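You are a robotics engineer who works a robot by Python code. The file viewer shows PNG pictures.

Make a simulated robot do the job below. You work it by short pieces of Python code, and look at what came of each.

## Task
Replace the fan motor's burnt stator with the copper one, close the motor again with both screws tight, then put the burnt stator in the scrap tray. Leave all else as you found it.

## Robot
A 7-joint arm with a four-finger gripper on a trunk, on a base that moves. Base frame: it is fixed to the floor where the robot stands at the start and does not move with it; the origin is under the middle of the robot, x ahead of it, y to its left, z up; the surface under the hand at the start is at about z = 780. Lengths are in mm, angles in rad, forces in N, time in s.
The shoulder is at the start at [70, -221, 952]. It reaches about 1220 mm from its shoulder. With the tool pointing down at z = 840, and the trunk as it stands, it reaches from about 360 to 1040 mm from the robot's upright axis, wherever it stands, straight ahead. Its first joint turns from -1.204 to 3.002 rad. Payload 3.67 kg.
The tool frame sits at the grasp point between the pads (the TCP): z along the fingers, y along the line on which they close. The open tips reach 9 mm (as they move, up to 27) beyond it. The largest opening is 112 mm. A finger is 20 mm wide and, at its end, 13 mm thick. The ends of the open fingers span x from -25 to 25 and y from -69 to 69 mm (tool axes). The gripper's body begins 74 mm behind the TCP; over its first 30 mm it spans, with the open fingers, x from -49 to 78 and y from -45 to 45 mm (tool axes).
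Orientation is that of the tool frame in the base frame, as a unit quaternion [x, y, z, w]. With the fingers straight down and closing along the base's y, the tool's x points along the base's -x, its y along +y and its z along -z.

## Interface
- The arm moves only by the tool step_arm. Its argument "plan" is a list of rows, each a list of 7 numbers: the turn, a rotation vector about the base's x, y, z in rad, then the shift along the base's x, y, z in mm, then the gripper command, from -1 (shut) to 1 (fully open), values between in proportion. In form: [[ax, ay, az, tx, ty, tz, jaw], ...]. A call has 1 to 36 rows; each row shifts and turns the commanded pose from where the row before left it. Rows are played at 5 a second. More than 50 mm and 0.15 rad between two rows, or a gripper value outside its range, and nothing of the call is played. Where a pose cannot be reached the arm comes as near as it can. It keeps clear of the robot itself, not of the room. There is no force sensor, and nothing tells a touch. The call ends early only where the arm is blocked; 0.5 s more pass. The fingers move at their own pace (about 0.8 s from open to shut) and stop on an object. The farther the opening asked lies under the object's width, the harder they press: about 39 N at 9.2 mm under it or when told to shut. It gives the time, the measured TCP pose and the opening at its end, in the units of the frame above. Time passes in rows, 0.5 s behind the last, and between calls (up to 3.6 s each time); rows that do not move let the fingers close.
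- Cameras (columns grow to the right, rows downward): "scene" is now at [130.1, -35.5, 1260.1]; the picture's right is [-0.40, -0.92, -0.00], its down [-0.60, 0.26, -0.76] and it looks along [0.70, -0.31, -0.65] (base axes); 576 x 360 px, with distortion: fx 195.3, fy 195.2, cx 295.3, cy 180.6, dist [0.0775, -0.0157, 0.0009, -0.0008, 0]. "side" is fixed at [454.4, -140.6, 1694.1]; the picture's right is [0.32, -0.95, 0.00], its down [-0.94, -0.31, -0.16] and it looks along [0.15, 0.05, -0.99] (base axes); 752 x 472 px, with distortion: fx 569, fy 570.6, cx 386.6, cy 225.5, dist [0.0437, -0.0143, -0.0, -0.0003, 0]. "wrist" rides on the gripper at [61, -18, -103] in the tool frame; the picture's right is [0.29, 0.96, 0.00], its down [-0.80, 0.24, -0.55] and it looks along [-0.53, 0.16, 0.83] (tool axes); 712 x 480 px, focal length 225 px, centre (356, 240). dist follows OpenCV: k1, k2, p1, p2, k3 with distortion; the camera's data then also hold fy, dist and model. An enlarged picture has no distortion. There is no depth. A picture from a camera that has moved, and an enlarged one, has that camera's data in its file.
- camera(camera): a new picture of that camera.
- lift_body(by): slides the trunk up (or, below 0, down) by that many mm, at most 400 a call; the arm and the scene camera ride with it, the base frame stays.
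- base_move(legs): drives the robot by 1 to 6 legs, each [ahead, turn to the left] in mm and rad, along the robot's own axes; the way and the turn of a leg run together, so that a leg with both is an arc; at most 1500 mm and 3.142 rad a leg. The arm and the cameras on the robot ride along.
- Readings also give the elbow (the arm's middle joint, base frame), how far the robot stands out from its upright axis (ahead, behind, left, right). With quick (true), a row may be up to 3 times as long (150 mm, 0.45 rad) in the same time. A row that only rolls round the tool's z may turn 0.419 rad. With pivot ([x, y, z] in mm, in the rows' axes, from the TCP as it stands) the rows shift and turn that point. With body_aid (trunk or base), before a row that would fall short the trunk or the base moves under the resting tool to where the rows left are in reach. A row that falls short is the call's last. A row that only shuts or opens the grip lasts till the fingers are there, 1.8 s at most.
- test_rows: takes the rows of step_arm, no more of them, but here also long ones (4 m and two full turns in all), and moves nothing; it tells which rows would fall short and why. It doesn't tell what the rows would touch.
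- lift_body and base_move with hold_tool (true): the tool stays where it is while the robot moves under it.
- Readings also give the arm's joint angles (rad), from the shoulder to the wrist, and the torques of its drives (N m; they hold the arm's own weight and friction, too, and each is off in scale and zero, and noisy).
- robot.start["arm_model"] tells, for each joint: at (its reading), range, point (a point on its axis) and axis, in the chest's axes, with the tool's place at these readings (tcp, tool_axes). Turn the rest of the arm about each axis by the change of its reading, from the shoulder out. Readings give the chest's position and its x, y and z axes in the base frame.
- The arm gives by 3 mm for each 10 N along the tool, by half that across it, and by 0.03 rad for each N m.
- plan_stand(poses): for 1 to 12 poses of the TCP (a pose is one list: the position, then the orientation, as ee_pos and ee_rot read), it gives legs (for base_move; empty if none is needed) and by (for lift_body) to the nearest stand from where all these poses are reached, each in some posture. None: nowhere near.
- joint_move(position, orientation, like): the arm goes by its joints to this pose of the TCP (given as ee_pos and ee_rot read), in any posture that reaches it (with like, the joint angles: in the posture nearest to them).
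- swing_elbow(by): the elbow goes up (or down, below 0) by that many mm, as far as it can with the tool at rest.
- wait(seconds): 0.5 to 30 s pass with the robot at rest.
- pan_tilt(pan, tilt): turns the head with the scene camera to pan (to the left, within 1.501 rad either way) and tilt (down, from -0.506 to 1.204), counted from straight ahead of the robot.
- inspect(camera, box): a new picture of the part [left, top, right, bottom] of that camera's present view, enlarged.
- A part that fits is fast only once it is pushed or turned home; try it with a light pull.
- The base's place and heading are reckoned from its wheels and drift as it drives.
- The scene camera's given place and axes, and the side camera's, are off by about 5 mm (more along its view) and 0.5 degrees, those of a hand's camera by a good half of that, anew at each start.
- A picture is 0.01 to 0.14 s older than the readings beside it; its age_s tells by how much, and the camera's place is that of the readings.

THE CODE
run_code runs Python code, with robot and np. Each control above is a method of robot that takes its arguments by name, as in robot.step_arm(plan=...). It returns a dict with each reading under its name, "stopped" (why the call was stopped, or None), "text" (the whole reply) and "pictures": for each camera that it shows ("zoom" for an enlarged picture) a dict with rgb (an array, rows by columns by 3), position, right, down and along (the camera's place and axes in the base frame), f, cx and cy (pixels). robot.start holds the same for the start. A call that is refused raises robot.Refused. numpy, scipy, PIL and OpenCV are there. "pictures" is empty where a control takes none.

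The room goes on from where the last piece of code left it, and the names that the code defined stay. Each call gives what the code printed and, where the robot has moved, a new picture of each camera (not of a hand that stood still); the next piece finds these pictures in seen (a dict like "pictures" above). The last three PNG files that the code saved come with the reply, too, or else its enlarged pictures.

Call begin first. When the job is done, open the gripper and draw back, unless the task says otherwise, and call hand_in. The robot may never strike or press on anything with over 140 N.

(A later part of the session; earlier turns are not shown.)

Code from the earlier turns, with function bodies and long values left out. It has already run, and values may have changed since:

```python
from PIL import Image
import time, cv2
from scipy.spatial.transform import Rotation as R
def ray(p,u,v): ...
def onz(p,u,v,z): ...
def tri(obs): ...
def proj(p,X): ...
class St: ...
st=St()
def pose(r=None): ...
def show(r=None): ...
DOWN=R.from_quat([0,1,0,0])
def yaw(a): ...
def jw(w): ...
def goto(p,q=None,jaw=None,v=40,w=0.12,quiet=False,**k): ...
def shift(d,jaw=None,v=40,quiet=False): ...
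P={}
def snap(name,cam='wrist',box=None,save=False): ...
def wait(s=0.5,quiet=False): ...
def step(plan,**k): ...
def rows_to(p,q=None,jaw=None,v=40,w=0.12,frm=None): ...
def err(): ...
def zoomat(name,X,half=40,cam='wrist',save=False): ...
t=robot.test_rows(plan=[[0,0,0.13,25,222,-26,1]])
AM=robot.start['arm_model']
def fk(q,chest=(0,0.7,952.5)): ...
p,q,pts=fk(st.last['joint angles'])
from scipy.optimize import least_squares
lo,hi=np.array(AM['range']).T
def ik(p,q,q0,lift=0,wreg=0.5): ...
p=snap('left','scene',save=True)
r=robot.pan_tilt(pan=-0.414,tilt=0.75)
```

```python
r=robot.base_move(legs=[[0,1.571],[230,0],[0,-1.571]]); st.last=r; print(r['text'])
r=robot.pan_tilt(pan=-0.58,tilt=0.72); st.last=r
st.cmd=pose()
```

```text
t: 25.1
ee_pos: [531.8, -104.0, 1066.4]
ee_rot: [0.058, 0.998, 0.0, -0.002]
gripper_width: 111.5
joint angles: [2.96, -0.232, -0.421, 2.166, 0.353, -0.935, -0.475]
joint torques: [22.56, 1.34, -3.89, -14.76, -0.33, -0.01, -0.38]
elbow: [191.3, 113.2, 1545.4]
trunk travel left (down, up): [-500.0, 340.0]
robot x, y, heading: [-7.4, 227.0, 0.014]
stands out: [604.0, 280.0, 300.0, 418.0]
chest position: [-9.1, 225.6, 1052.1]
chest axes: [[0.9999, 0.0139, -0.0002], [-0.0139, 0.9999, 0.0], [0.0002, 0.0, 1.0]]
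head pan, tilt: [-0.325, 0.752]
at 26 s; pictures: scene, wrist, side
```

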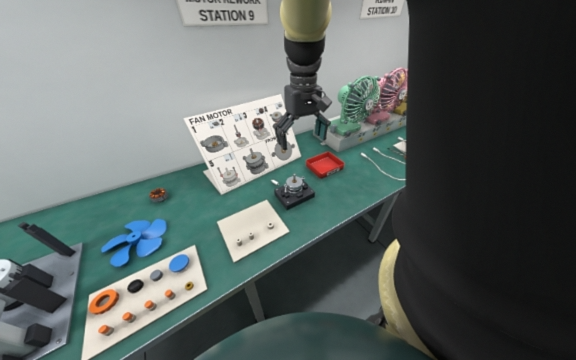

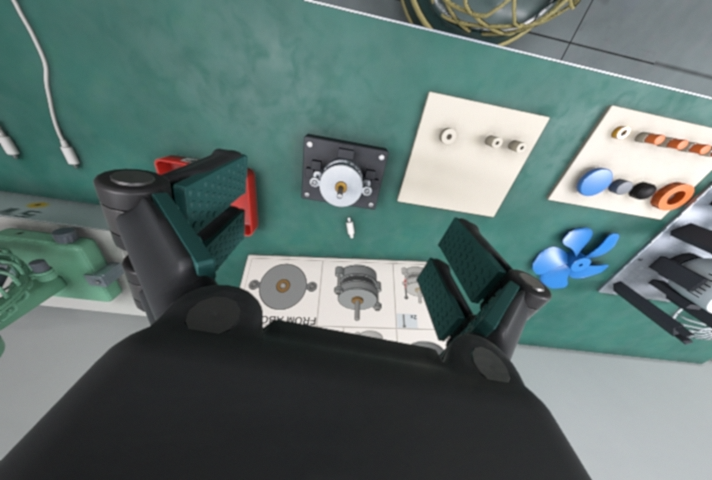

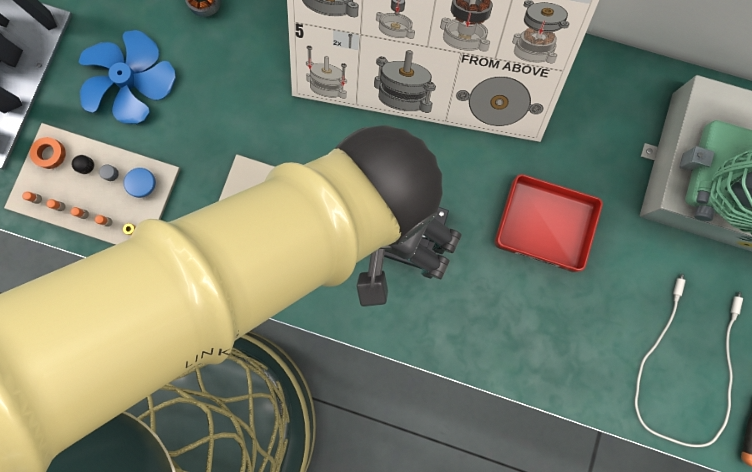

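```python
def fk(q,chest=None):
    C=np.array(st.last['chest position']);A=np.array(st.last['chest axes']).T
    T=np.eye(4);T[:3,:3]=A;T[:3,3]=C;pts=[]
    for i in range(7):
        a=np.array(AM['axis'][i]);a/=np.linalg.norm(a);c=np.array(AM['point'][i])
        pts.append(T[:3,:3]@c+T[:3,3])
        Rm=R.from_rotvec(a*(q[i]-AM['at'][i])).as_matrix();M=np.eye(4);M[:3,:3]=Rm;M[:3,3]=c-Rm@c
        T=T@M
    return T[:3,:3]@np.array(AM['tcp'])+T[:3,3],R.from_matrix(T[:3,:3]@np.array(AM['tool_axes']).T),np.array(pts)
def ik2(p,q,j2,q0=np.array([2.5,0.5,0.3,2,-0.5,-0.8,0.5])):
    def f(x):
        a,b,_=fk(x)
        return np.r_[a-p,300*(b*q.inv()).as_rotvec(),50*(x[1]-j2),0.01*(x-q0)]
    s=least_squares(f,np.clip(q0,lo+.02,hi-.02),bounds=(lo+.01,hi-.01));return s.x,np.linalg.norm(s.fun[:6])
for j2 in (0.3,0.6,0.9):
    for p in ([597,-116,960],[597,-116,860],[505,147,810],[860,325,800],[680,-340,820]):
        x,e=ik2(np.array(p),yaw(0),j2)
        print(j2,p,x,round(e,1),fk(x)[2][3])
```

```text
0.3 [597, -116, 960] [ 2.84  0.3  -0.08  2.1  -0.39 -0.74  0.13] 0.0 [ 250.43 -148.54 1514.11]
0.3 [597, -116, 860] [ 2.67  0.3  -0.1   2.14 -0.44 -0.54  0.17] 0.0 [ 324.43 -147.84 1477.07]
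0.3 [505, 147, 810] [ 2.45  0.3   0.53  2.33 -1.15 -0.61  1.36] 0.0 [ 412.29 -125.41 1417.44]
0.3 [860, 325, 800] [ 1.53  0.22  1.57  1.24 -1.6  -1.55  1.03] 0.5 [ 579.93  -67.2  1032.45]
0.3 [680, -340, 820] [ 2.42  0.3  -0.44  1.73  0.14 -0.65 -0.62] 0.0 [ 415.76 -158.16 1400.54]
0.6 [597, -116, 960] [ 2.83  0.6   0.12  2.1  -0.8  -0.92  0.5 ] 0.0 [ 235.08 -282.26 1451.99]
0.6 [597, -116, 860] [ 2.67  0.6   0.1   2.14 -0.93 -0.75  0.59] 0.0 [ 297.08 -281.94 1419.58]
0.6 [505, 147, 810] [ 2.17  0.6   0.86  2.33 -1.41 -1.01  1.52] 0.0 [ 449.14 -259.64 1283.03]
0.6 [860, 325, 800] [ 1.53  0.23  1.57  1.24 -1.6  -1.55  1.03] 2.5 [ 579.54  -69.93 1032.45]
0.6 [680, -340, 820] [ 2.53  0.6  -0.19  1.73 -0.54 -0.72 -0.09] 0.0 [ 341.48 -290.05 1380.19]
0.9 [597, -116, 960] [ 2.72  0.9   0.4   2.1  -1.08 -1.19  0.72] 0.0 [ 236.6  -390.72 1344.06]
0.9 [597, -116, 860] [ 2.57  0.9   0.36  2.14 -1.22 -1.04  0.79] 0.0 [ 278.05 -390.88 1314.94]
0.9 [505, 147, 810] [ 1.52  0.79  1.57  2.33 -1.62 -1.57  1.55] 0.8 [ 460.07 -333.27 1033.95]
0.9 [860, 325, 800] [ 1.53  0.24  1.57  1.25 -1.6  -1.54  1.03] 4.4 [ 579.14  -72.62 1032.45]
0.9 [680, -340, 820] [ 2.56  0.9   0.07  1.73 -1.01 -0.95  0.22] 0.0 [ 280.06 -397.25 1303.36]
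at 26 s; pictures: none, as the robot has not moved
```

```python
tp=np.array([545,-116,1010.])
x,e=ik2(tp,yaw(0),0.65);print(x,e)
r=robot.joint_move(position=tp.tolist(),orientation=yaw(0).as_quat().tolist(),like=x.tolist()); st.last=r; st.cmd=(tp,yaw(0)); show(); err()
r=robot.pan_tilt(pan=-0.58,tilt=0.72); st.last=r; print(r['head pan, tilt'])
```

```text
[ 2.96  0.77  0.21  2.18 -0.9  -1.13  0.63] 3.8359163970415593
t 31.2 pos [ 536.8 -150.5  990. ] z-axis [-0.018, -0.011, -1.0] y-axis [0.064, 0.998, -0.013] w 111.4 stopped None
  q [2.969, 0.222, -0.204, 2.194, -0.297, -0.764, 0.052] tau [30.98, -23.1, 8.73, -18.25, -5.49, 0.13, 3.26] elbow [189.9, -116.1, 1542.1]
  err pos [ -8.2 -34.5 -20. ] rot(mrad) [-12.01  18.01 -64.04]
[-0.579, 0.721]
at 32 s; pictures: scene, wrist, side
```

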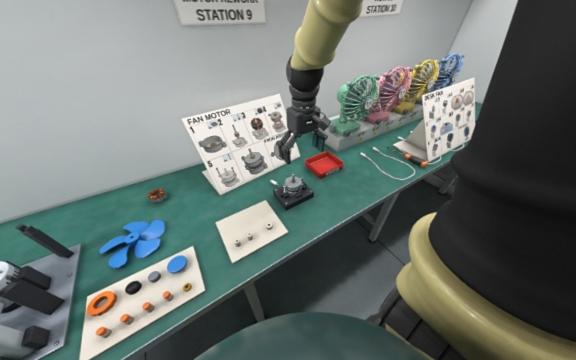

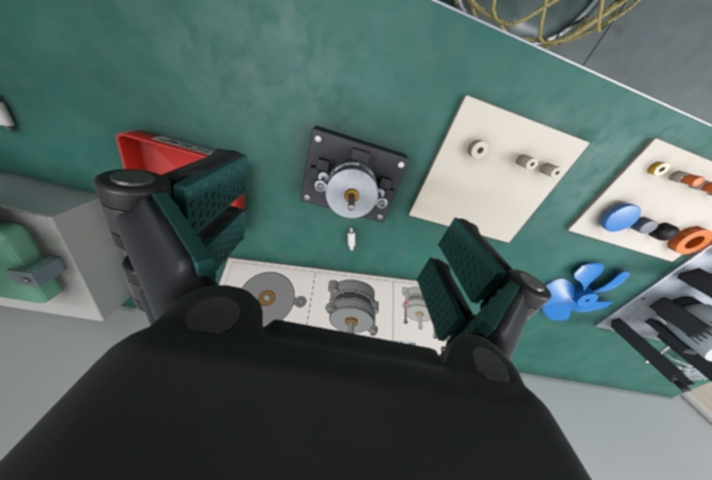

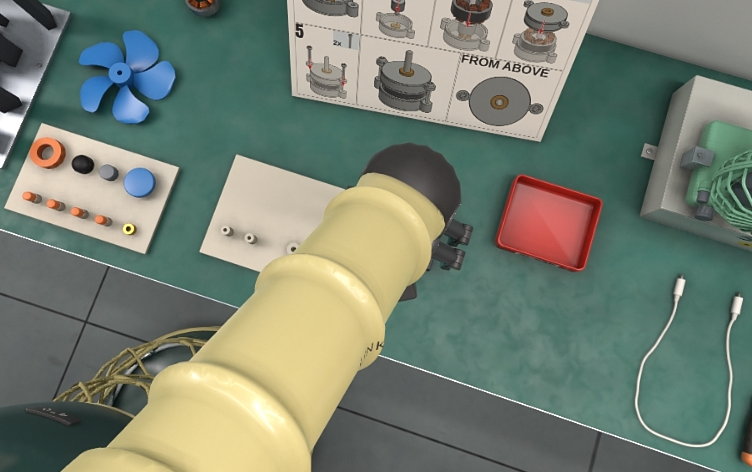

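```python
print(st.last['text'])
r=wait(1); print(r['text']); err()
```

```text
t: 32.2
ee_pos: [546.7, -122.2, 1006.6]
ee_rot: [-0.001, 1.0, 0.003, 0.001]
gripper_width: 111.7
joint angles: [2.957, 0.073, -0.244, 2.187, -0.038, -0.756, -0.211]
joint torques: [25.64, -13.72, 1.34, -12.05, -0.15, 0.03, -0.43]
elbow: [196.6, -42.0, 1555.2]
trunk travel left (down, up): [-500.0, 340.0]
robot x, y, heading: [-7.4, 227.0, 0.016]
stands out: [611.0, 280.0, 300.0, 436.0]
chest position: [-6.6, 218.7, 1053.5]
chest axes: [[0.9999, 0.0149, -0.0007], [-0.0149, 0.9999, 0.0072], [0.0008, -0.0072, 1.0]]
head pan, tilt: [-0.579, 0.721]
t 33.2 pos [ 545.4 -116.6 1008.2] z-axis [0.002, 0.0, -1.0] y-axis [-0.002, 1.0, -0.0] w 111.7 stopped None
  q [2.958, 0.077, -0.243, 2.187, -0.044, -0.757, -0.206] tau [24.61, -7.91, 0.29, -13.24, -0.8, 0.04, 0.06] elbow [193.4, -40.7, 1557.3]
t: 33.2
ee_pos: [545.4, -116.6, 1008.2]
ee_rot: [-0.001, 1.0, 0.0, 0.001]
gripper_width: 111.7
joint angles: [2.958, 0.077, -0.243, 2.187, -0.044, -0.757, -0.206]
joint torques: [24.61, -7.91, 0.29, -13.24, -0.8, 0.04, 0.06]
elbow: [193.4, -40.7, 1557.3]
trunk travel left (down, up): [-500.0, 340.0]
robot x, y, heading: [-7.4, 227.0, 0.014]
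stands out: [611.0, 280.0, 300.0, 429.0]
chest position: [-6.4, 225.2, 1051.5]
chest axes: [[0.9999, 0.0148, -0.0003], [-0.0148, 0.9999, 0.0008], [0.0003, -0.0008, 1.0]]
head pan, tilt: [-0.579, 0.721]
  err pos [ 0.4 -0.6 -1.8] rot(mrad) [ 0. -2.  2.]
at 33 s; pictures: scene, wrist, side
```

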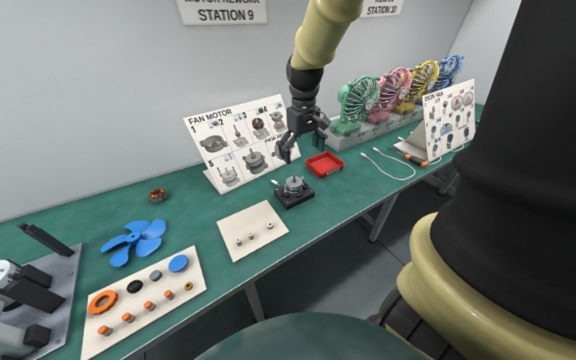

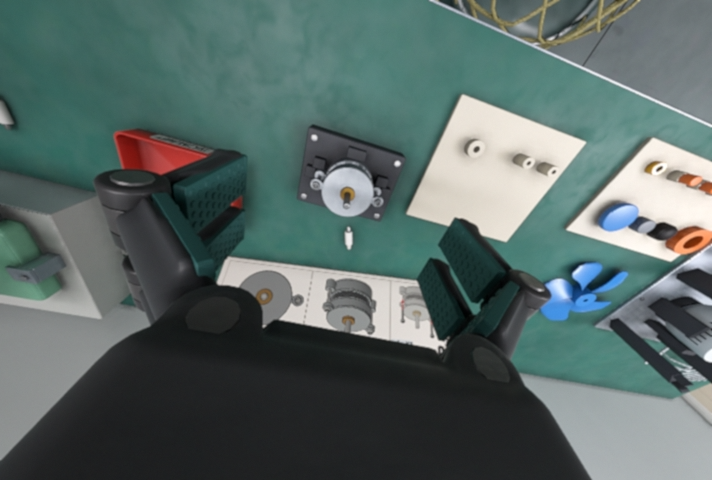

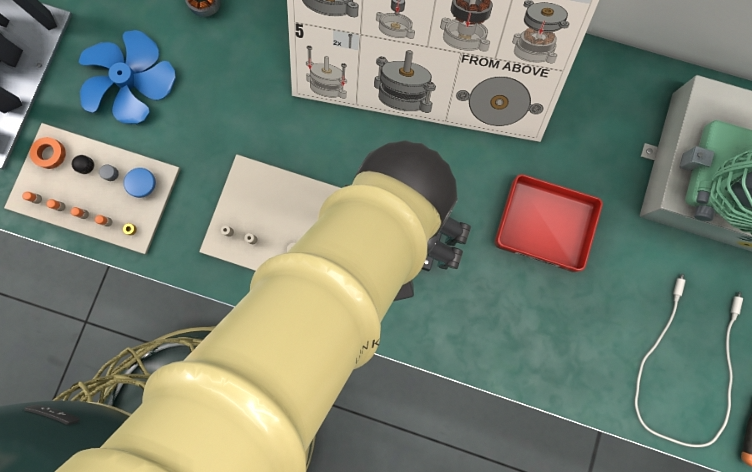

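```python
def step(plan,**k):
    plan=[[float(x) for x in row] for row in plan]
    r=robot.step_arm(plan=plan,**k); st.last=r; st.jaw=plan[-1][6]
    p,q=st.cmd
    piv=k.get('pivot')
    if piv is not None: loc=q.inv().apply(piv); p=p+np.array(piv)
    for row in plan:
        q=R.from_rotvec(row[:3])*q; p=p+np.array(row[3:6])
    if piv is not None: p=p-q.apply(loc)
    st.cmd=(p,q)
    st.bad=bool(r['stopped']) or 'short' in r['text']
    if st.bad:
        print('!! stopped/short:',r['stopped'],r['text']); st.cmd=pose(r)
    return r
def run(rows,**k):
    for i in range(0,len(rows),36):
        r=step(rows[i:i+36],**k)
        if st.bad: raise RuntimeError('move ended early')
    return r
def goto(p,q=None,jaw=None,v=40,w=0.12,quiet=False,**k):
    r=run(rows_to(p,q,jaw,v,w),**k)
    if not quiet: show()
    return r
goto([590,-116,950],yaw(0),v=25)
r=robot.swing_elbow(by=-90); st.last=r; print(r['text'])
wait(1.5); err()
z=zoomat('m0',[597,-116,850],70)
```

```text
t 34.3 pos [ 590.2 -115.7  949.7] z-axis [0.0, -0.002, -1.0] y-axis [-0.002, 1.0, -0.002] w 111.7 stopped None
  q [2.8, 0.094, -0.218, 2.124, -0.028, -0.663, -0.202] tau [30.07, -9.3, 0.04, -12.3, -0.2, -0.02, -0.4] elbow [273.6, -51.1, 1527.4]
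t: 36.5
ee_pos: [590.6, -115.9, 949.3]
ee_rot: [-0.001, 1.0, -0.002, 0.001]
gripper_width: 111.7
joint angles: [2.82, 0.656, 0.147, 2.126, -0.878, -0.941, 0.562]
joint torques: [27.4, -23.3, 6.91, -9.94, -0.19, 0.03, -0.35]
elbow: [237.4, -305.9, 1435.7]
trunk travel left (down, up): [-500.0, 340.0]
robot x, y, heading: [-7.4, 227.0, 0.016]
stands out: [662.0, 280.0, 300.0, 629.0]
chest position: [-7.2, 225.9, 1052.0]
chest axes: [[0.9999, 0.0149, -0.0004], [-0.0149, 0.9999, -0.0003], [0.0004, 0.0003, 1.0]]
head pan, tilt: [-0.579, 0.721]
t 38.0 pos [ 590.3 -115.6  949.7] z-axis [0.002, -0.002, -1.0] y-axis [-0.002, 1.0, -0.002] w 111.7 stopped None
  q [2.822, 0.654, 0.147, 2.126, -0.874, -0.939, 0.562] tau [27.8, -23.84, 7.75, -10.25, -0.23, 0.04, -0.41] elbow [234.0, -303.6, 1435.0]
  err pos [ 0.3  0.4 -0.3] rot(mrad) [-2. -2.  2.]
at 38 s; pictures: scene, wrist, side, 052_zoom.png
```

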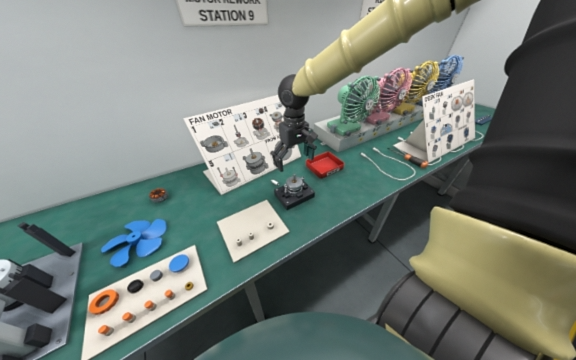

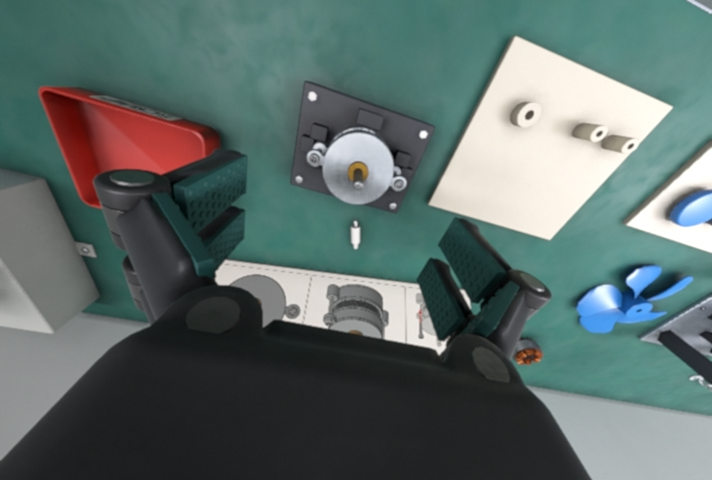

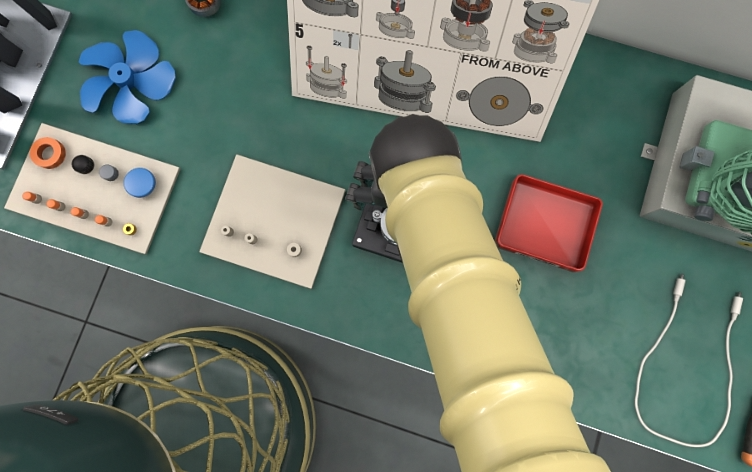

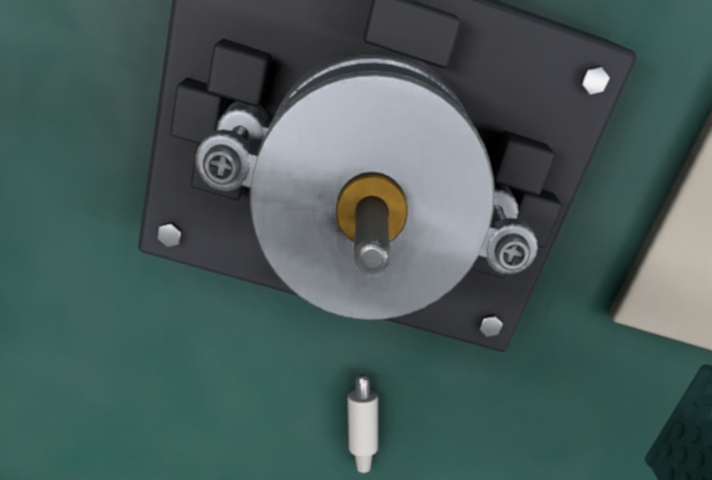

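```python
def mosaic(name,X,n=2,m=2,cam='wrist'):
    # n x m tiles at 6x around the projection of X, joined to one pinhole picture
    p=snap('_tmp',cam); u,v=proj(p,X); H,W=p['rgb'].shape[:2]
    tw,th=120,int(round(120*H/W))
    u0=int(np.clip(u-tw*n/2,0,W-tw*n)); v0=int(np.clip(v-th*m/2,0,H-th*m))
    tiles=[snap('_t',cam,[u0+i*tw,v0+j*th,u0+(i+1)*tw,v0+(j+1)*th]) for j in range(m) for i in range(n)]
    t0=tiles[0]; h,w=t0['rgb'].shape[:2]
    out=np.zeros((h*m,w*n,3),np.uint8)
    for t in tiles:
        dx,dy=t0['cx']-t['cx'],t0['cy']-t['cy']
        M=np.array([[1,0,dx],[0,1,dy]],float)
        a=cv2.warpAffine(t['rgb'],M,(w*n,h*m),flags=cv2.INTER_LINEAR,borderMode=cv2.BORDER_REPLICATE)
        k=cv2.warpAffine(np.ones((h+2,w+2),np.uint8),M+np.array([[0,0,-1],[0,0,-1]]),(w*n,h*m),flags=cv2.INTER_NEAREST)>0
        out[k]=a[k]
    q=dict(t0); q['rgb']=out; P[name]=q; return q
views=[]
for i,(dx,dy,z,a) in enumerate([(0,0,930,0),(0,0,930,-0.8),(0,0,930,-1.6),(0,0,930,-2.2),(0,0,930,0.8),(0,0,930,1.6),(0,0,930,2.4),(0,0,930,3.0),(-40,0,925,0),(30,0,960,0)]):
    if i==4 or i==8: goto([597,-116,930],yaw(0 if i==4 else 1.5),quiet=True)
    goto([597+dx,-116+dy,z],yaw(a),quiet=True); wait(1,True); err(); print(st.last['joint angles'])
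    mosaic('c%d'%i,[597,-116,840],2,2); views.append('c%d'%i)
    if i==3: goto([597,-116,930],yaw(-1.1),quiet=True)
im=np.vstack([np.hstack([cv2.resize(P['c%d'%(j*4+i)]['rgb'],(475,320),interpolation=cv2.INTER_AREA) if j*4+i<10 else np.zeros((320,475,3),np.uint8) for i in range(4)]) for j in range(3)])
Image.fromarray(im).save('o.png'); Image.fromarray(P['c8']['rgb']).save('o2.png')
```

```text
err pos [ 2.2  0.5 -0.2] rot(mrad) [-2. -2.  2.]
[2.777, 0.644, 0.145, 2.115, -0.888, -0.901, 0.565]
  err pos [ 0.8  0.7 -0.6] rot(mrad) [ 1.84 -0.78  5.19]
[2.798, 0.475, 0.023, 2.119, -0.677, -0.771, 1.185]
  err pos [-0.6  1.2  0.8] rot(mrad) [0.   0.   0.92]
[2.791, 0.29, -0.096, 2.119, -0.384, -0.674, 1.726]
  err pos [-1.6 -0.1 -0.6] rot(mrad) [7.13 3.63 5.38]
[2.775, 0.164, -0.178, 2.122, -0.14, -0.637, 2.098]
  err pos [-0.6 -0.5  0.7] rot(mrad) [ 1.84  0.78 -0.72]
[2.744, 0.798, 0.267, 2.119, -1.025, -1.04, -0.122]
  err pos [ 1.3  0.  -0.7] rot(mrad) [ 4.22  1.48 -0.92]
[2.686, 0.904, 0.384, 2.117, -1.114, -1.145, -0.859]
  err pos [ 0.1  0.  -0.6] rot(mrad) [-0.   -0.    5.09]
[2.623, 0.984, 0.492, 2.121, -1.176, -1.232, -1.616]
  err pos [-0.3  0.5 -0.1] rot(mrad) [ 4.27  3.71 -4.59]
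[2.585, 1.019, 0.552, 2.121, -1.201, -1.274, -2.192]
  err pos [-0.1  0.  -1.8] rot(mrad) [2. 2. 6.]
[2.843, 0.693, 0.115, 2.215, -0.949, -0.904, 0.625]
  err pos [-1.5  2.1  1.7] rot(mrad) [2. 2. 4.]
[2.766, 0.665, 0.215, 2.037, -0.86, -1.002, 0.543]
at 74 s; pictures: scene, wrist, side, o.png, o2.png
```

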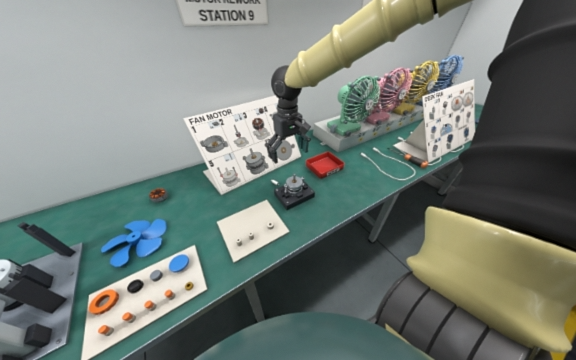

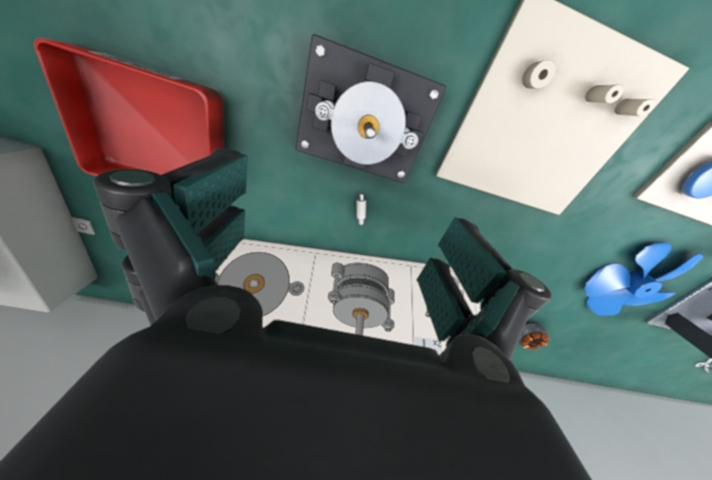

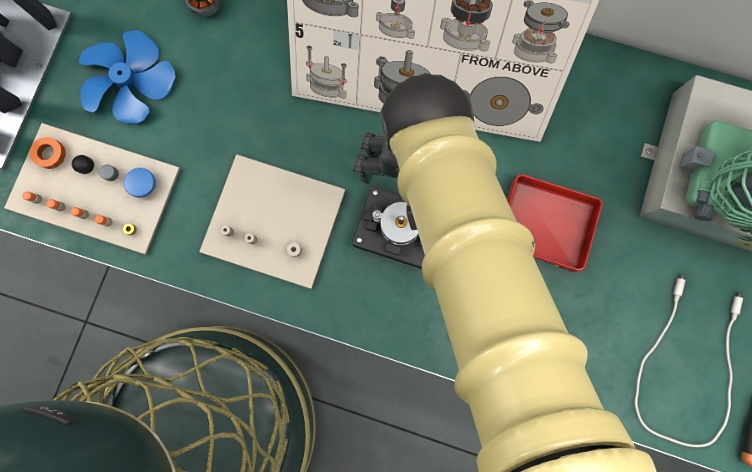

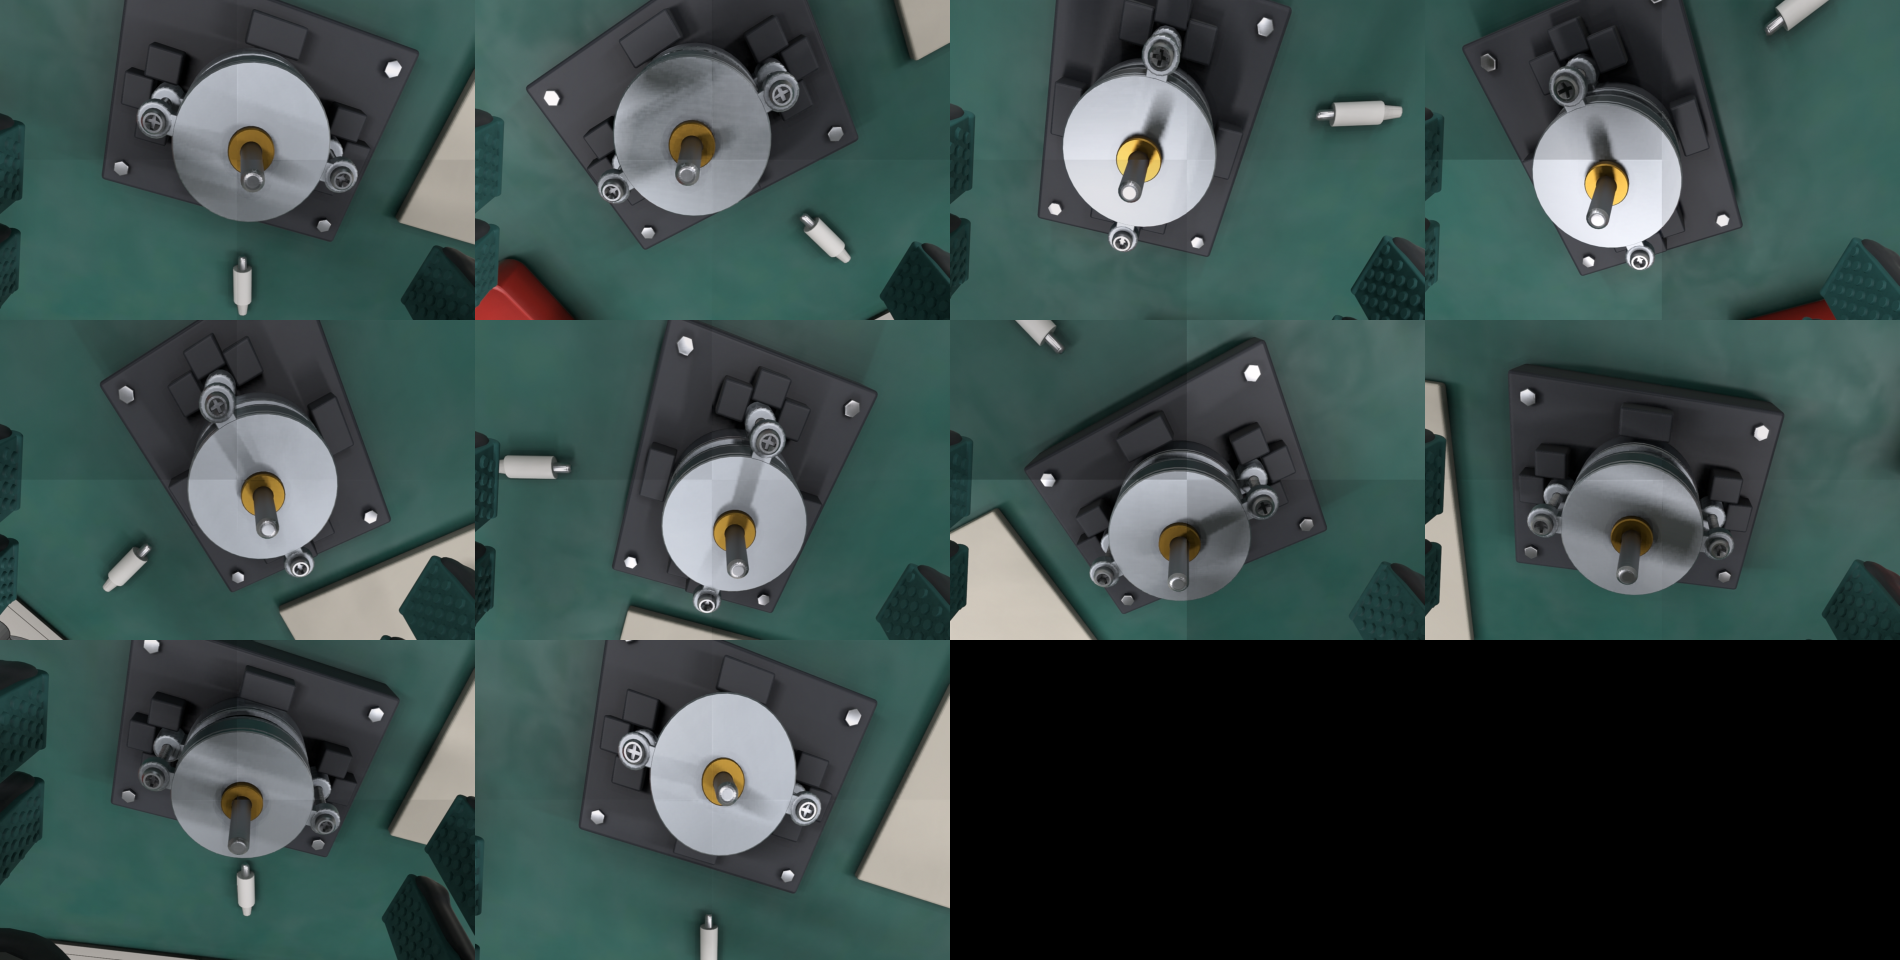

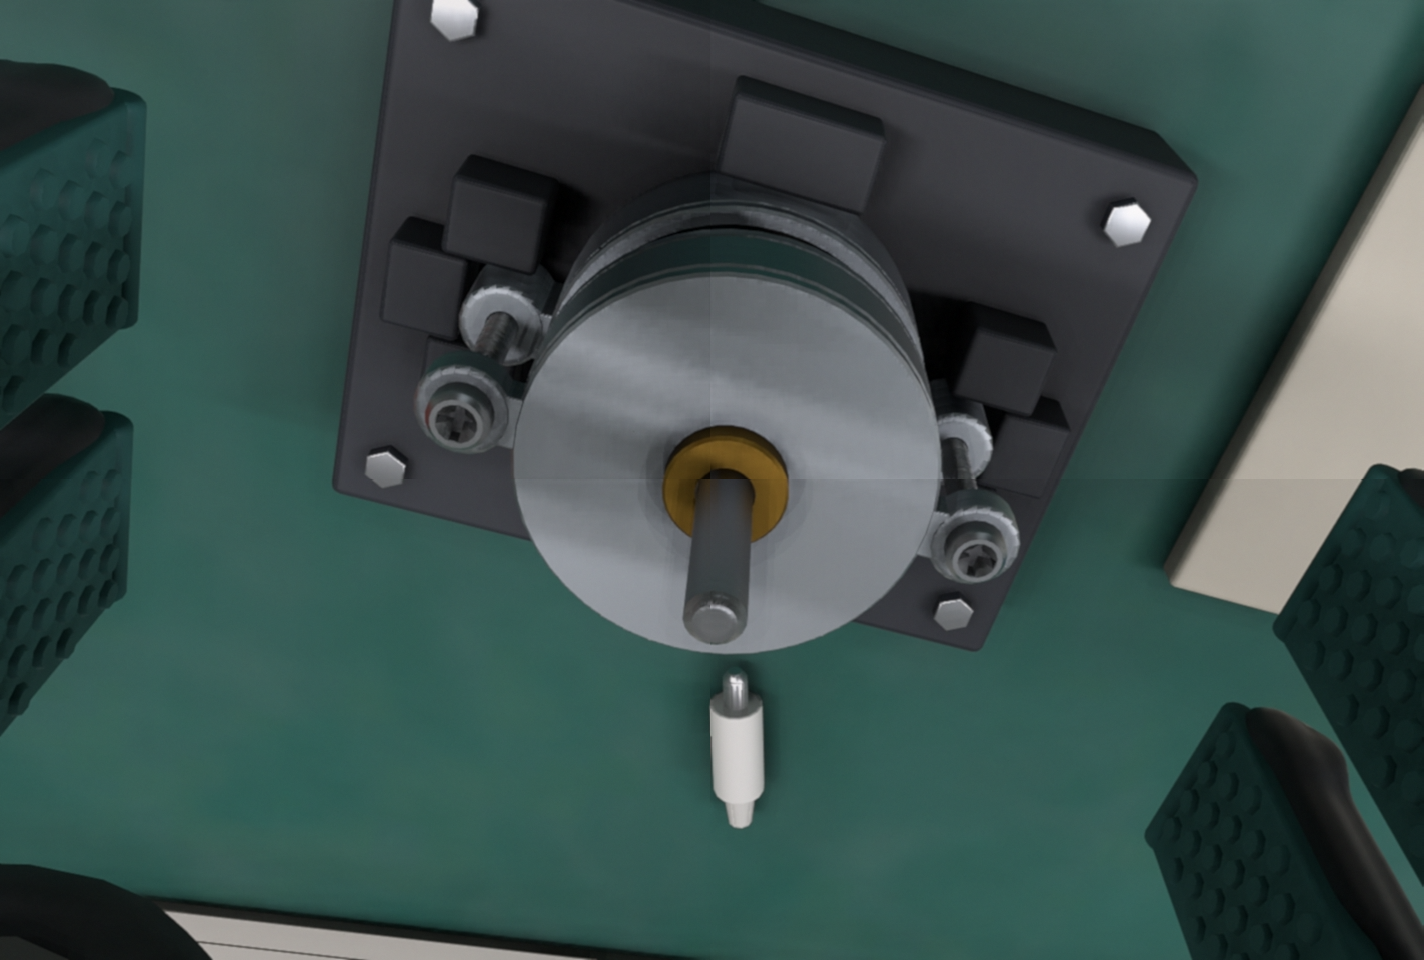

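```python
ob={0:dict(B=(393,69),C=(323,226),D=(121,168),SR=(152,121),SL=(341,178),T=(252,181)),
1:dict(A=(552,98),C=(835,134),D=(647,233),SR=(612,188),SL=(782,94),T=(687,174)),
2:dict(C=(1265,27),A=(1055,209),D=(1197,243),SR=(1122,242),SL=(1161,55),T=(1130,192)),
3:dict(B=(1488,62),A=(1588,262),D=(1722,220),SR=(1640,261),SL=(1567,90),T=(1598,218)),
4:dict(D=(126,395),B=(370,517),C=(237,577),SR=(216,405),SL=(300,567),T=(268,529)),
5:dict(D=(685,345),A=(852,409),C=(630,562),B=(763,600),SR=(768,441),SL=(707,602),T=(738,570)),
6:dict(D=(1252,373),C=(1048,480),A=(1306,524),B=(1127,600),SR=(1263,506),SL=(1103,575),T=(1178,583)),
7:dict(C=(1527,397),D=(1761,433),B=(1530,552),A=(1724,576),SR=(1719,547),SL=(1541,523),T=(1628,575)),
8:dict(A=(151,646),B=(376,714),C=(318,845),D=(128,796),SR=(152,779),SL=(325,825),T=(238,847)),
9:dict(B=(853,717),C=(787,876),D=(597,817),SR=(634,751),SL=(807,810),T=(728,793))}
OB={}
for i,d in ob.items():
    OB['c%d'%i]={k:np.array([(u-475*(i%4)+.5)*1424/475-.5,(v-320*(i//4)+.5)*3-.5]) for k,(u,v) in d.items()}
# refine bolts
for n,d in OB.items():
    g=P[n]['rgb'].astype(float).mean(2)
    for k in d:
        if k in 'ABCD':
            u,v=np.round(d[k]).astype(int);h=36
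            if v<30: continue
            c=g[max(v-h,0):v+h,u-h:u+h];bg=np.median(c);fg=np.median(g[v-6:v+6,u-6:u+6])
            m=(c>bg+0.45*(fg-bg)).astype(np.uint8); m=cv2.morphologyEx(m,cv2.MORPH_OPEN,np.ones((5,5)))
            nl,lab=cv2.connectedComponents(m);l=lab[v-max(v-h,0),h]
            if l>0:
                ys,xs=np.nonzero(lab==l);new=np.array([xs.mean()+u-h,ys.mean()+max(v-h,0)])
                if np.linalg.norm(new-d[k])<5: d[k]=new
names=['A','B','C','D','SR','SL','T']
X0={}
for k in names:
    x,e=tri([(P[n],*d[k]) for n,d in OB.items() if k in d]);X0[k]=x;print(k,x,e)
for n in OB:
    p=P[n];e,q=p['ee'];print(q.inv().apply(p['position']-e),np.round(q.inv().apply(p['along']),4).tolist(),p['f'],p['cx'],p['cy'])
```

```text
A [ 542.9  -162.28  824.08] [4.97, 4.38, 4.15, 5.27, 5.32, 5.18, 7.21]
B [545.28 -58.88 822.9 ] [3.65, 7.02, 5.06, 3.89, 5.65, 6.13, 5.97, 5.21]
C [620.86 -59.94 823.96] [2.71, 4.54, 7.05, 4.87, 4.31, 6.62, 7.22, 4.65, 4.74]
D [ 620.08 -164.11  823.93] [3.55, 4.28, 5.86, 6.16, 5.42, 5.13, 6.81, 7.08, 5.29, 6.16]
SR [ 582.06 -148.17  868.96] [3.89, 4.32, 5.54, 5.98, 5.84, 5.07, 6.58, 7.12, 5.47, 5.55]
SL [582.47 -75.48 868.48] [3.52, 4.41, 6.23, 6.4, 5.2, 4.03, 6.22, 6.76, 4.85, 4.85]
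T [ 582.22 -111.83  900.56] [3.71, 4.47, 5.72, 6.26, 5.37, 4.7, 6.39, 6.38, 5.2, 5.18]
[  60.23  -17.19 -103.39] [-0.5311, 0.1597, 0.8321] 1331.0 717.5 871.1
[  60.8   -17.56 -104.29] [-0.5315, 0.1585, 0.8322] 1331.0 729.3 859.3
[  60.83  -17.43 -102.8 ] [-0.5303, 0.1573, 0.8331] 1331.0 717.5 841.5
[  61.59  -18.92 -104.04] [-0.5303, 0.1618, 0.8322] 1331.0 699.7 847.4
[  61.43  -18.9  -102.38] [-0.5319, 0.1577, 0.832] 1331.0 711.6 841.5
[  59.45  -16.37 -104.68] [-0.5289, 0.1601, 0.8335] 1331.0 717.5 865.2
[  60.36  -18.28 -104.7 ] [-0.5329, 0.1576, 0.8314] 1331.0 711.6 859.3
[  60.67  -19.18 -103.59] [-0.5302, 0.1596, 0.8327] 1331.0 705.6 853.3
[  61.72  -18.02 -104.31] [-0.531, 0.1577, 0.8326] 1331.0 788.6 598.5
[  60.49  -18.55 -105.02] [-0.5313, 0.1578, 0.8324] 1331.0 670.1 1096.3
at 74 s; pictures: none, as the robot has not moved
```

```python
r=robot.camera(camera='wrist'); print(r['text'],r.keys())
r2=robot.camera(camera='wrist'); print(r['pictures']['wrist']['position'],r2['pictures']['wrist']['position'])
def corr(p,c):
    M=np.array([p['right'],p['down'],p['along']]).T
    U,_,Vt=np.linalg.svd(M);M=U@Vt
    q=dict(p);q['position']=np.array(p['position'])+M@c[:3]
    M2=M@R.from_rotvec(c[3:6]).as_matrix()
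    q['right'],q['down'],q['along']=M2.T
    return q
def ba(OB,names,X0,pv=False):
    vs=list(OB)
    def f(x):
        c=x[:6];X=x[6:6+3*len(names)].reshape(-1,3);res=[]
        for j,n in enumerate(vs):
            p=corr(P[n],c)
            if pv:
                dv=x[6+3*len(names)+6*j:][:6];p=corr(p,dv);res+=list(dv[:3]/0.5)+list(dv[3:]/0.0015)
            for k,uv in OB[n].items(): res+=list((proj(p,X[names.index(k)])-uv)/1.5)
        res+=list(c[:3]/3)+list(c[3:]/0.005)
        return np.array(res)
    x0=np.r_[np.zeros(6),np.concatenate([X0[k] for k in names]),np.zeros(6*len(vs) if pv else 0)]
    s=least_squares(f,x0,x_scale='jac');cov=np.linalg.inv(s.jac.T@s.jac)
    print('rms',np.sqrt(np.mean(s.fun**2)),'c',s.x[:3],1000*s.x[3:6],'sd',np.sqrt(np.diag(cov))[:3],1000*np.sqrt(np.diag(cov))[3:6])
    X=dict(zip(names,s.x[6:6+3*len(names)].reshape(-1,3)))
    for i,k in enumerate(names): print(k,X[k],np.sqrt(np.diag(cov))[6+3*i:9+3*i])
    if pv: print((s.x[6+3*len(names):].reshape(-1,6)*[1,1,1,1000,1000,1000]))
    return s.x[:6],X
CC,X=ba(OB,names,X0)
CC,X=ba(OB,names,X0,True)
```

```text
taken dict_keys(['stopped', 'text', 'taken', 'pictures'])
[ 565.3 -132.9 1066.8] [ 565.3 -132.9 1066.8]
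rms 3.1519533844449303 c [ 4.02 -1.66 -1.54] [ 3.41 11.53 -8.87] sd [0.19 1.64 2.41] [1.61 1.17 1.4 ]
A [ 542.2  -165.91  813.82] [0.16 0.15 2.93]
B [540.26 -56.34 812.71] [0.17 0.18 2.94]
C [620.09 -54.97 813.08] [0.14 0.15 2.93]
D [ 621.7  -164.91  813.27] [0.12 0.13 2.93]
SR [ 581.67 -148.84  860.99] [0.09 0.09 2.92]
SL [580.69 -72.61 860.59] [0.1  0.11 2.92]
T [ 581.13 -110.77  894.46] [0.07 0.06 2.92]
rms 0.8008378382143815 c [ 4.94 -1.37 -0.95] [ 4.14  4.71 -1.07] sd [0.37 1.77 2.53] [2.07 2.63 3.83]
A [ 542.04 -165.4   814.16] [0.63 0.61 3.78]
B [541.04 -55.96 813.35] [0.66 0.69 3.8 ]
C [620.49 -55.71 814.  ] [0.43 0.66 3.81]
D [ 621.16 -164.95  813.98] [0.4  0.56 3.8 ]
SR [ 581.43 -148.47  861.58] [0.29 0.39 3.48]
SL [581.13 -72.79 861.26] [0.31 0.47 3.48]
T [ 581.22 -110.65  894.96] [0.24 0.2  3.31]
[[-0.39 -0.64  0.05  0.75 -1.73  0.15]
 [-0.24 -0.09 -0.41  0.38  0.12 -2.66]
 [-0.11  0.45  0.34 -0.53  0.49  0.42]
 [ 0.01  0.09 -0.26  0.01 -0.14  0.13]
 [ 0.54  1.04  0.01 -1.35  1.08  0.46]
 [-0.92 -0.94 -0.36  0.8  -1.46 -0.11]
 [ 0.16 -0.44  0.15  0.12 -0.39  0.33]
 [ 0.02  0.67 -0.15 -0.25  0.72  0.09]
 [ 0.77 -0.08  0.46 -0.6   0.29  0.49]
 [ 0.29 -0.1   0.13  1.04  1.45  0.6 ]]
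at 74 s; pictures: none, as the robot has not moved
```

```python
def tilt(a,ty,tx=0): return R.from_rotvec([0,0,a])*R.from_rotvec([tx,-ty,0])*DOWN
for i in range(4):
    wait(1,True);p=snap('_tmp');e,q=pose();print(e,st.last['ee_rot'],q.inv().apply(p['position']-e),st.last['chest position'])
goto([560,-111,930],tilt(0,0.3),quiet=True)
goto([560,-111,900],tilt(0,0.6),v=20); wait(2); err()
mosaic('c10',[581,-111,850],3,2)
Image.fromarray(P['c10']['rgb']).save('o.png')
```

```text
[ 625.4 -114.   961.7] [-0.002, 1.0, 0.001, -0.001] [  60.49  -18.55 -105.12] [-7.1, 224.8, 1051.7]
[ 625.4 -114.   961.7] [-0.002, 1.0, 0.001, -0.001] [  60.49  -18.45 -105.12] [-7.1, 224.8, 1051.7]
[ 625.4 -114.   961.7] [-0.002, 1.0, 0.001, -0.001] [  60.49  -18.45 -105.12] [-7.1, 224.8, 1051.7]
[ 625.4 -114.   961.7] [-0.002, 1.0, 0.001, -0.001] [  60.49  -18.45 -105.12] [-7.1, 224.8, 1051.7]
t 80.8 pos [ 561.7 -111.8  899.9] z-axis [0.566, 0.004, -0.825] y-axis [-0.003, 1.0, 0.003] w 111.7 stopped None
  q [2.941, 0.702, -0.075, 2.494, -2.183, -0.51, 1.665] tau [20.81, -25.92, 6.46, -6.66, -0.71, -0.18, -0.27] elbow [184.2, -327.8, 1429.0]
t 82.8 pos [ 560.  -111.4  899.4] z-axis [0.566, 0.004, -0.825] y-axis [-0.003, 1.0, 0.003] w 111.7 stopped None
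  q [2.941, 0.703, -0.073, 2.496, -2.183, -0.511, 1.665] tau [21.23, -26.55, 6.72, -7.23, -0.59, -0.09, -0.35] elbow [186.2, -331.5, 1432.2]
  err pos [ 0.  -0.4 -0.6] rot(mrad) [ 3.23 -1.12  3.09]
at 83 s; pictures: scene, wrist, side
```

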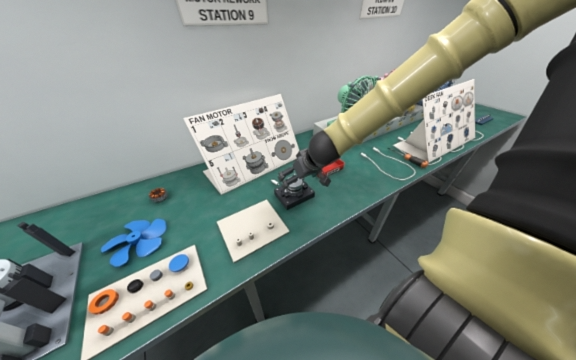

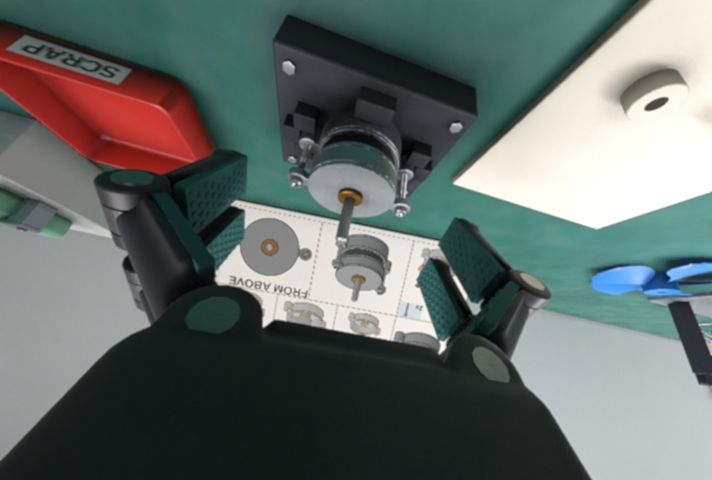

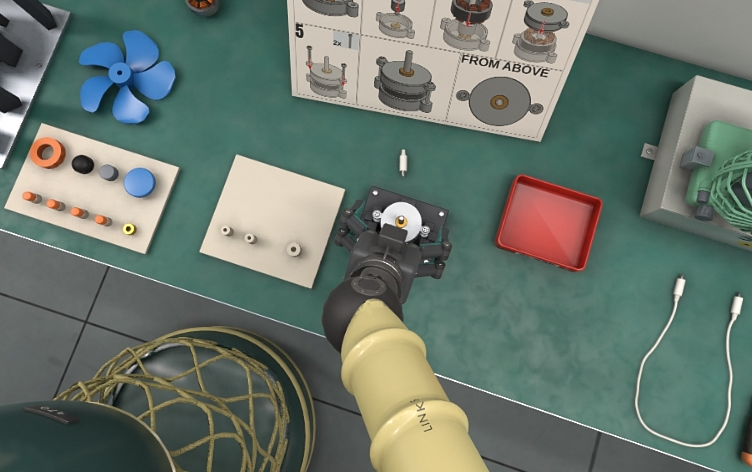

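```python
st.n=0
def out(im,rot=False):
    st.n+=1
    im=np.ascontiguousarray(im[::-1,::-1] if rot else im)
    Image.fromarray(im).save('v%04d.png'%st.n)
out(P['c10']['rgb'][:,400:1800])
p=corr(P['c10'],CC)
for k in names: print(k,proj(p,X[k])-[400,0])
```

```text
A [ 240.39 -177.85]
B [1237.19  169.71]
C [928.22 561.01]
D [261.89 365.77]
SR [286.42 496.82]
SL [908.92 668.43]
T [556.58 845.37]
at 83 s; pictures: v0001.png
```

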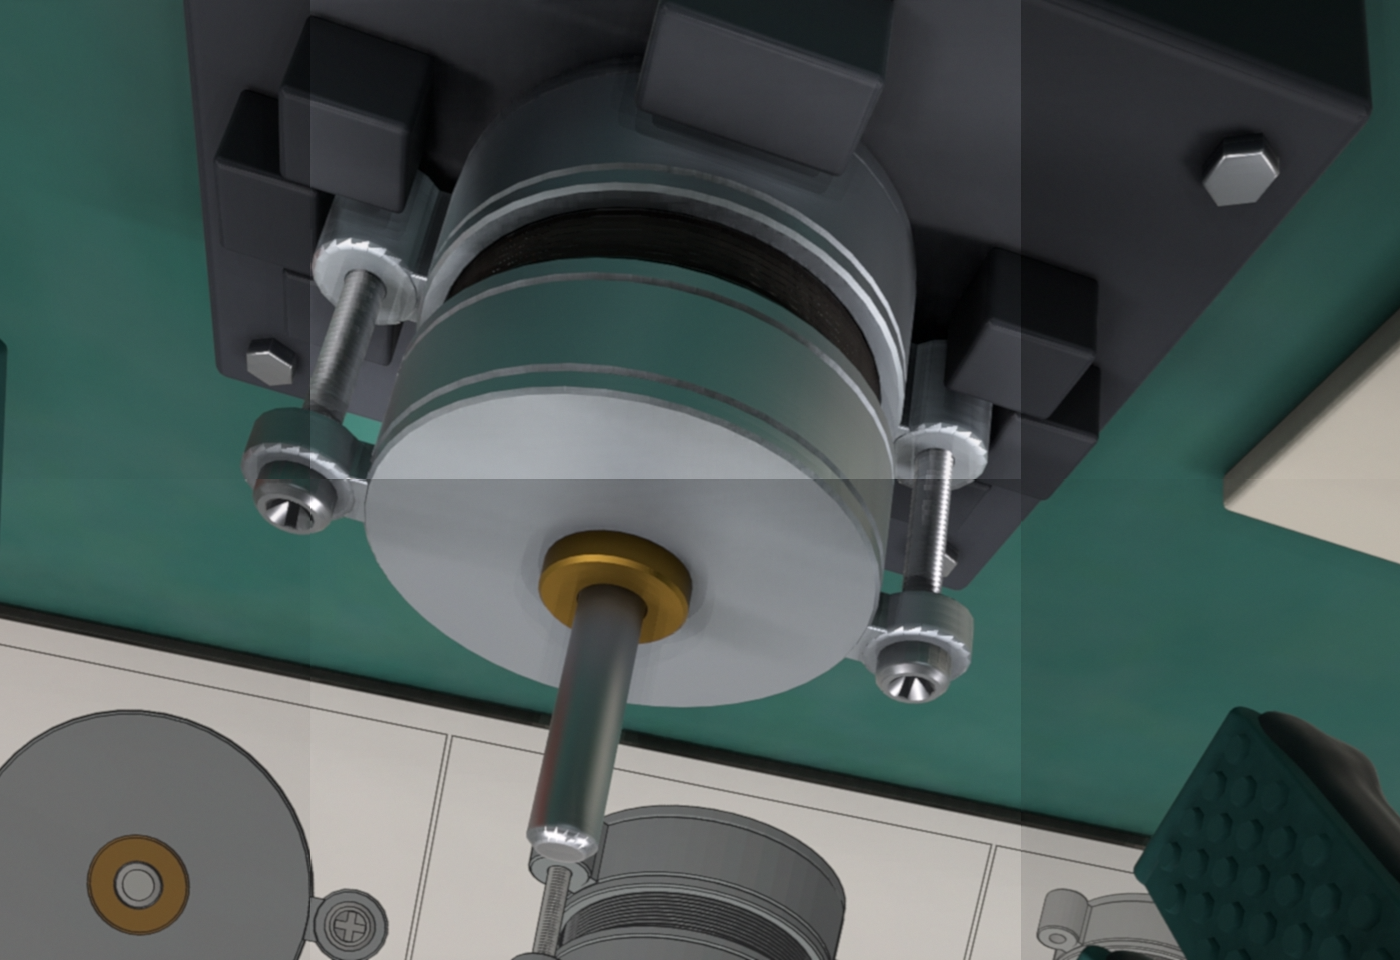

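```python
OB['c10']=dict(B=np.array([1641,178.]),D=np.array([669,369.]),T=np.array([963,849.]))
CC,X=ba(OB,names,X0,True)
goto([575,-111,935],tilt(0,0.3),v=20,quiet=True)
goto([600,-20,930],yaw(0),jaw=jw(20)); wait(1.5); err()
p=snap('f20',box=[280,150,430,310]); out(p['rgb'])
e,q=pose(); s=zoomat('f20s',e+[0,0,0],22,'scene'); out(s['rgb'])
```

```text
rms 0.785941326935007 c [ 4.81 -0.96 -1.71] [ 3.85  5.28 -2.09] sd [0.32 0.78 1.64] [1.54 2.08 2.78]
A [ 542.11 -165.39  815.02] [0.53 0.51 1.21]
B [541.01 -55.98 814.36] [0.54 0.58 1.14]
C [620.43 -55.61 814.89] [0.36 0.56 1.22]
D [ 621.23 -164.85  814.76] [0.34 0.47 1.18]
SR [ 581.47 -148.43  862.4 ] [0.26 0.34 1.08]
SL [581.08 -72.73 862.12] [0.27 0.4  1.08]
T [ 581.22 -110.6   895.78] [0.23 0.19 1.09]
[[-0.29 -0.62  0.08  0.69 -1.6   0.31]
 [-0.14 -0.1  -0.4   0.44  0.27 -2.56]
 [-0.05  0.41  0.34 -0.41  0.6   0.47]
 [ 0.04  0.05 -0.24  0.11 -0.06  0.03]
 [ 0.61  1.09  0.04 -1.45  1.16  0.57]
 [-0.89 -0.89 -0.34  0.7  -1.42 -0.08]
 [ 0.15 -0.42  0.15  0.07 -0.38  0.27]
 [ 0.02  0.67 -0.15 -0.25  0.74 -0.02]
 [ 0.84 -0.08  0.5  -0.65  0.37  0.64]
 [ 0.4  -0.07  0.16  1.    1.62  0.74]
 [-0.55 -0.08 -0.2   0.08 -0.82 -0.55]]
t 86.0 pos [599.6 -22.3 928.8] z-axis [0.004, 0.004, -1.0] y-axis [0.002, 1.0, 0.004] w 20.7 stopped None
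  q [2.71, 0.515, 0.271, 2.149, -0.82, -0.836, 0.691] tau [30.85, -16.21, 6.81, -10.5, -0.14, 0.11, -0.35] elbow [295.0, -238.6, 1453.5]
t 87.5 pos [599.4 -21.8 929.2] z-axis [0.004, 0.004, -1.0] y-axis [0.002, 1.0, 0.004] w 20.7 stopped None
  q [2.71, 0.515, 0.271, 2.149, -0.819, -0.836, 0.693] tau [31.7, -16.62, 7.02, -9.87, -0.27, -0.01, -0.37] elbow [296.7, -236.6, 1452.8]
  err pos [-0.6 -1.8 -0.8] rot(mrad) [ 4. -4. -2.]
at 87 s; pictures: scene, wrist, side, v0002.png, v0003.png
```

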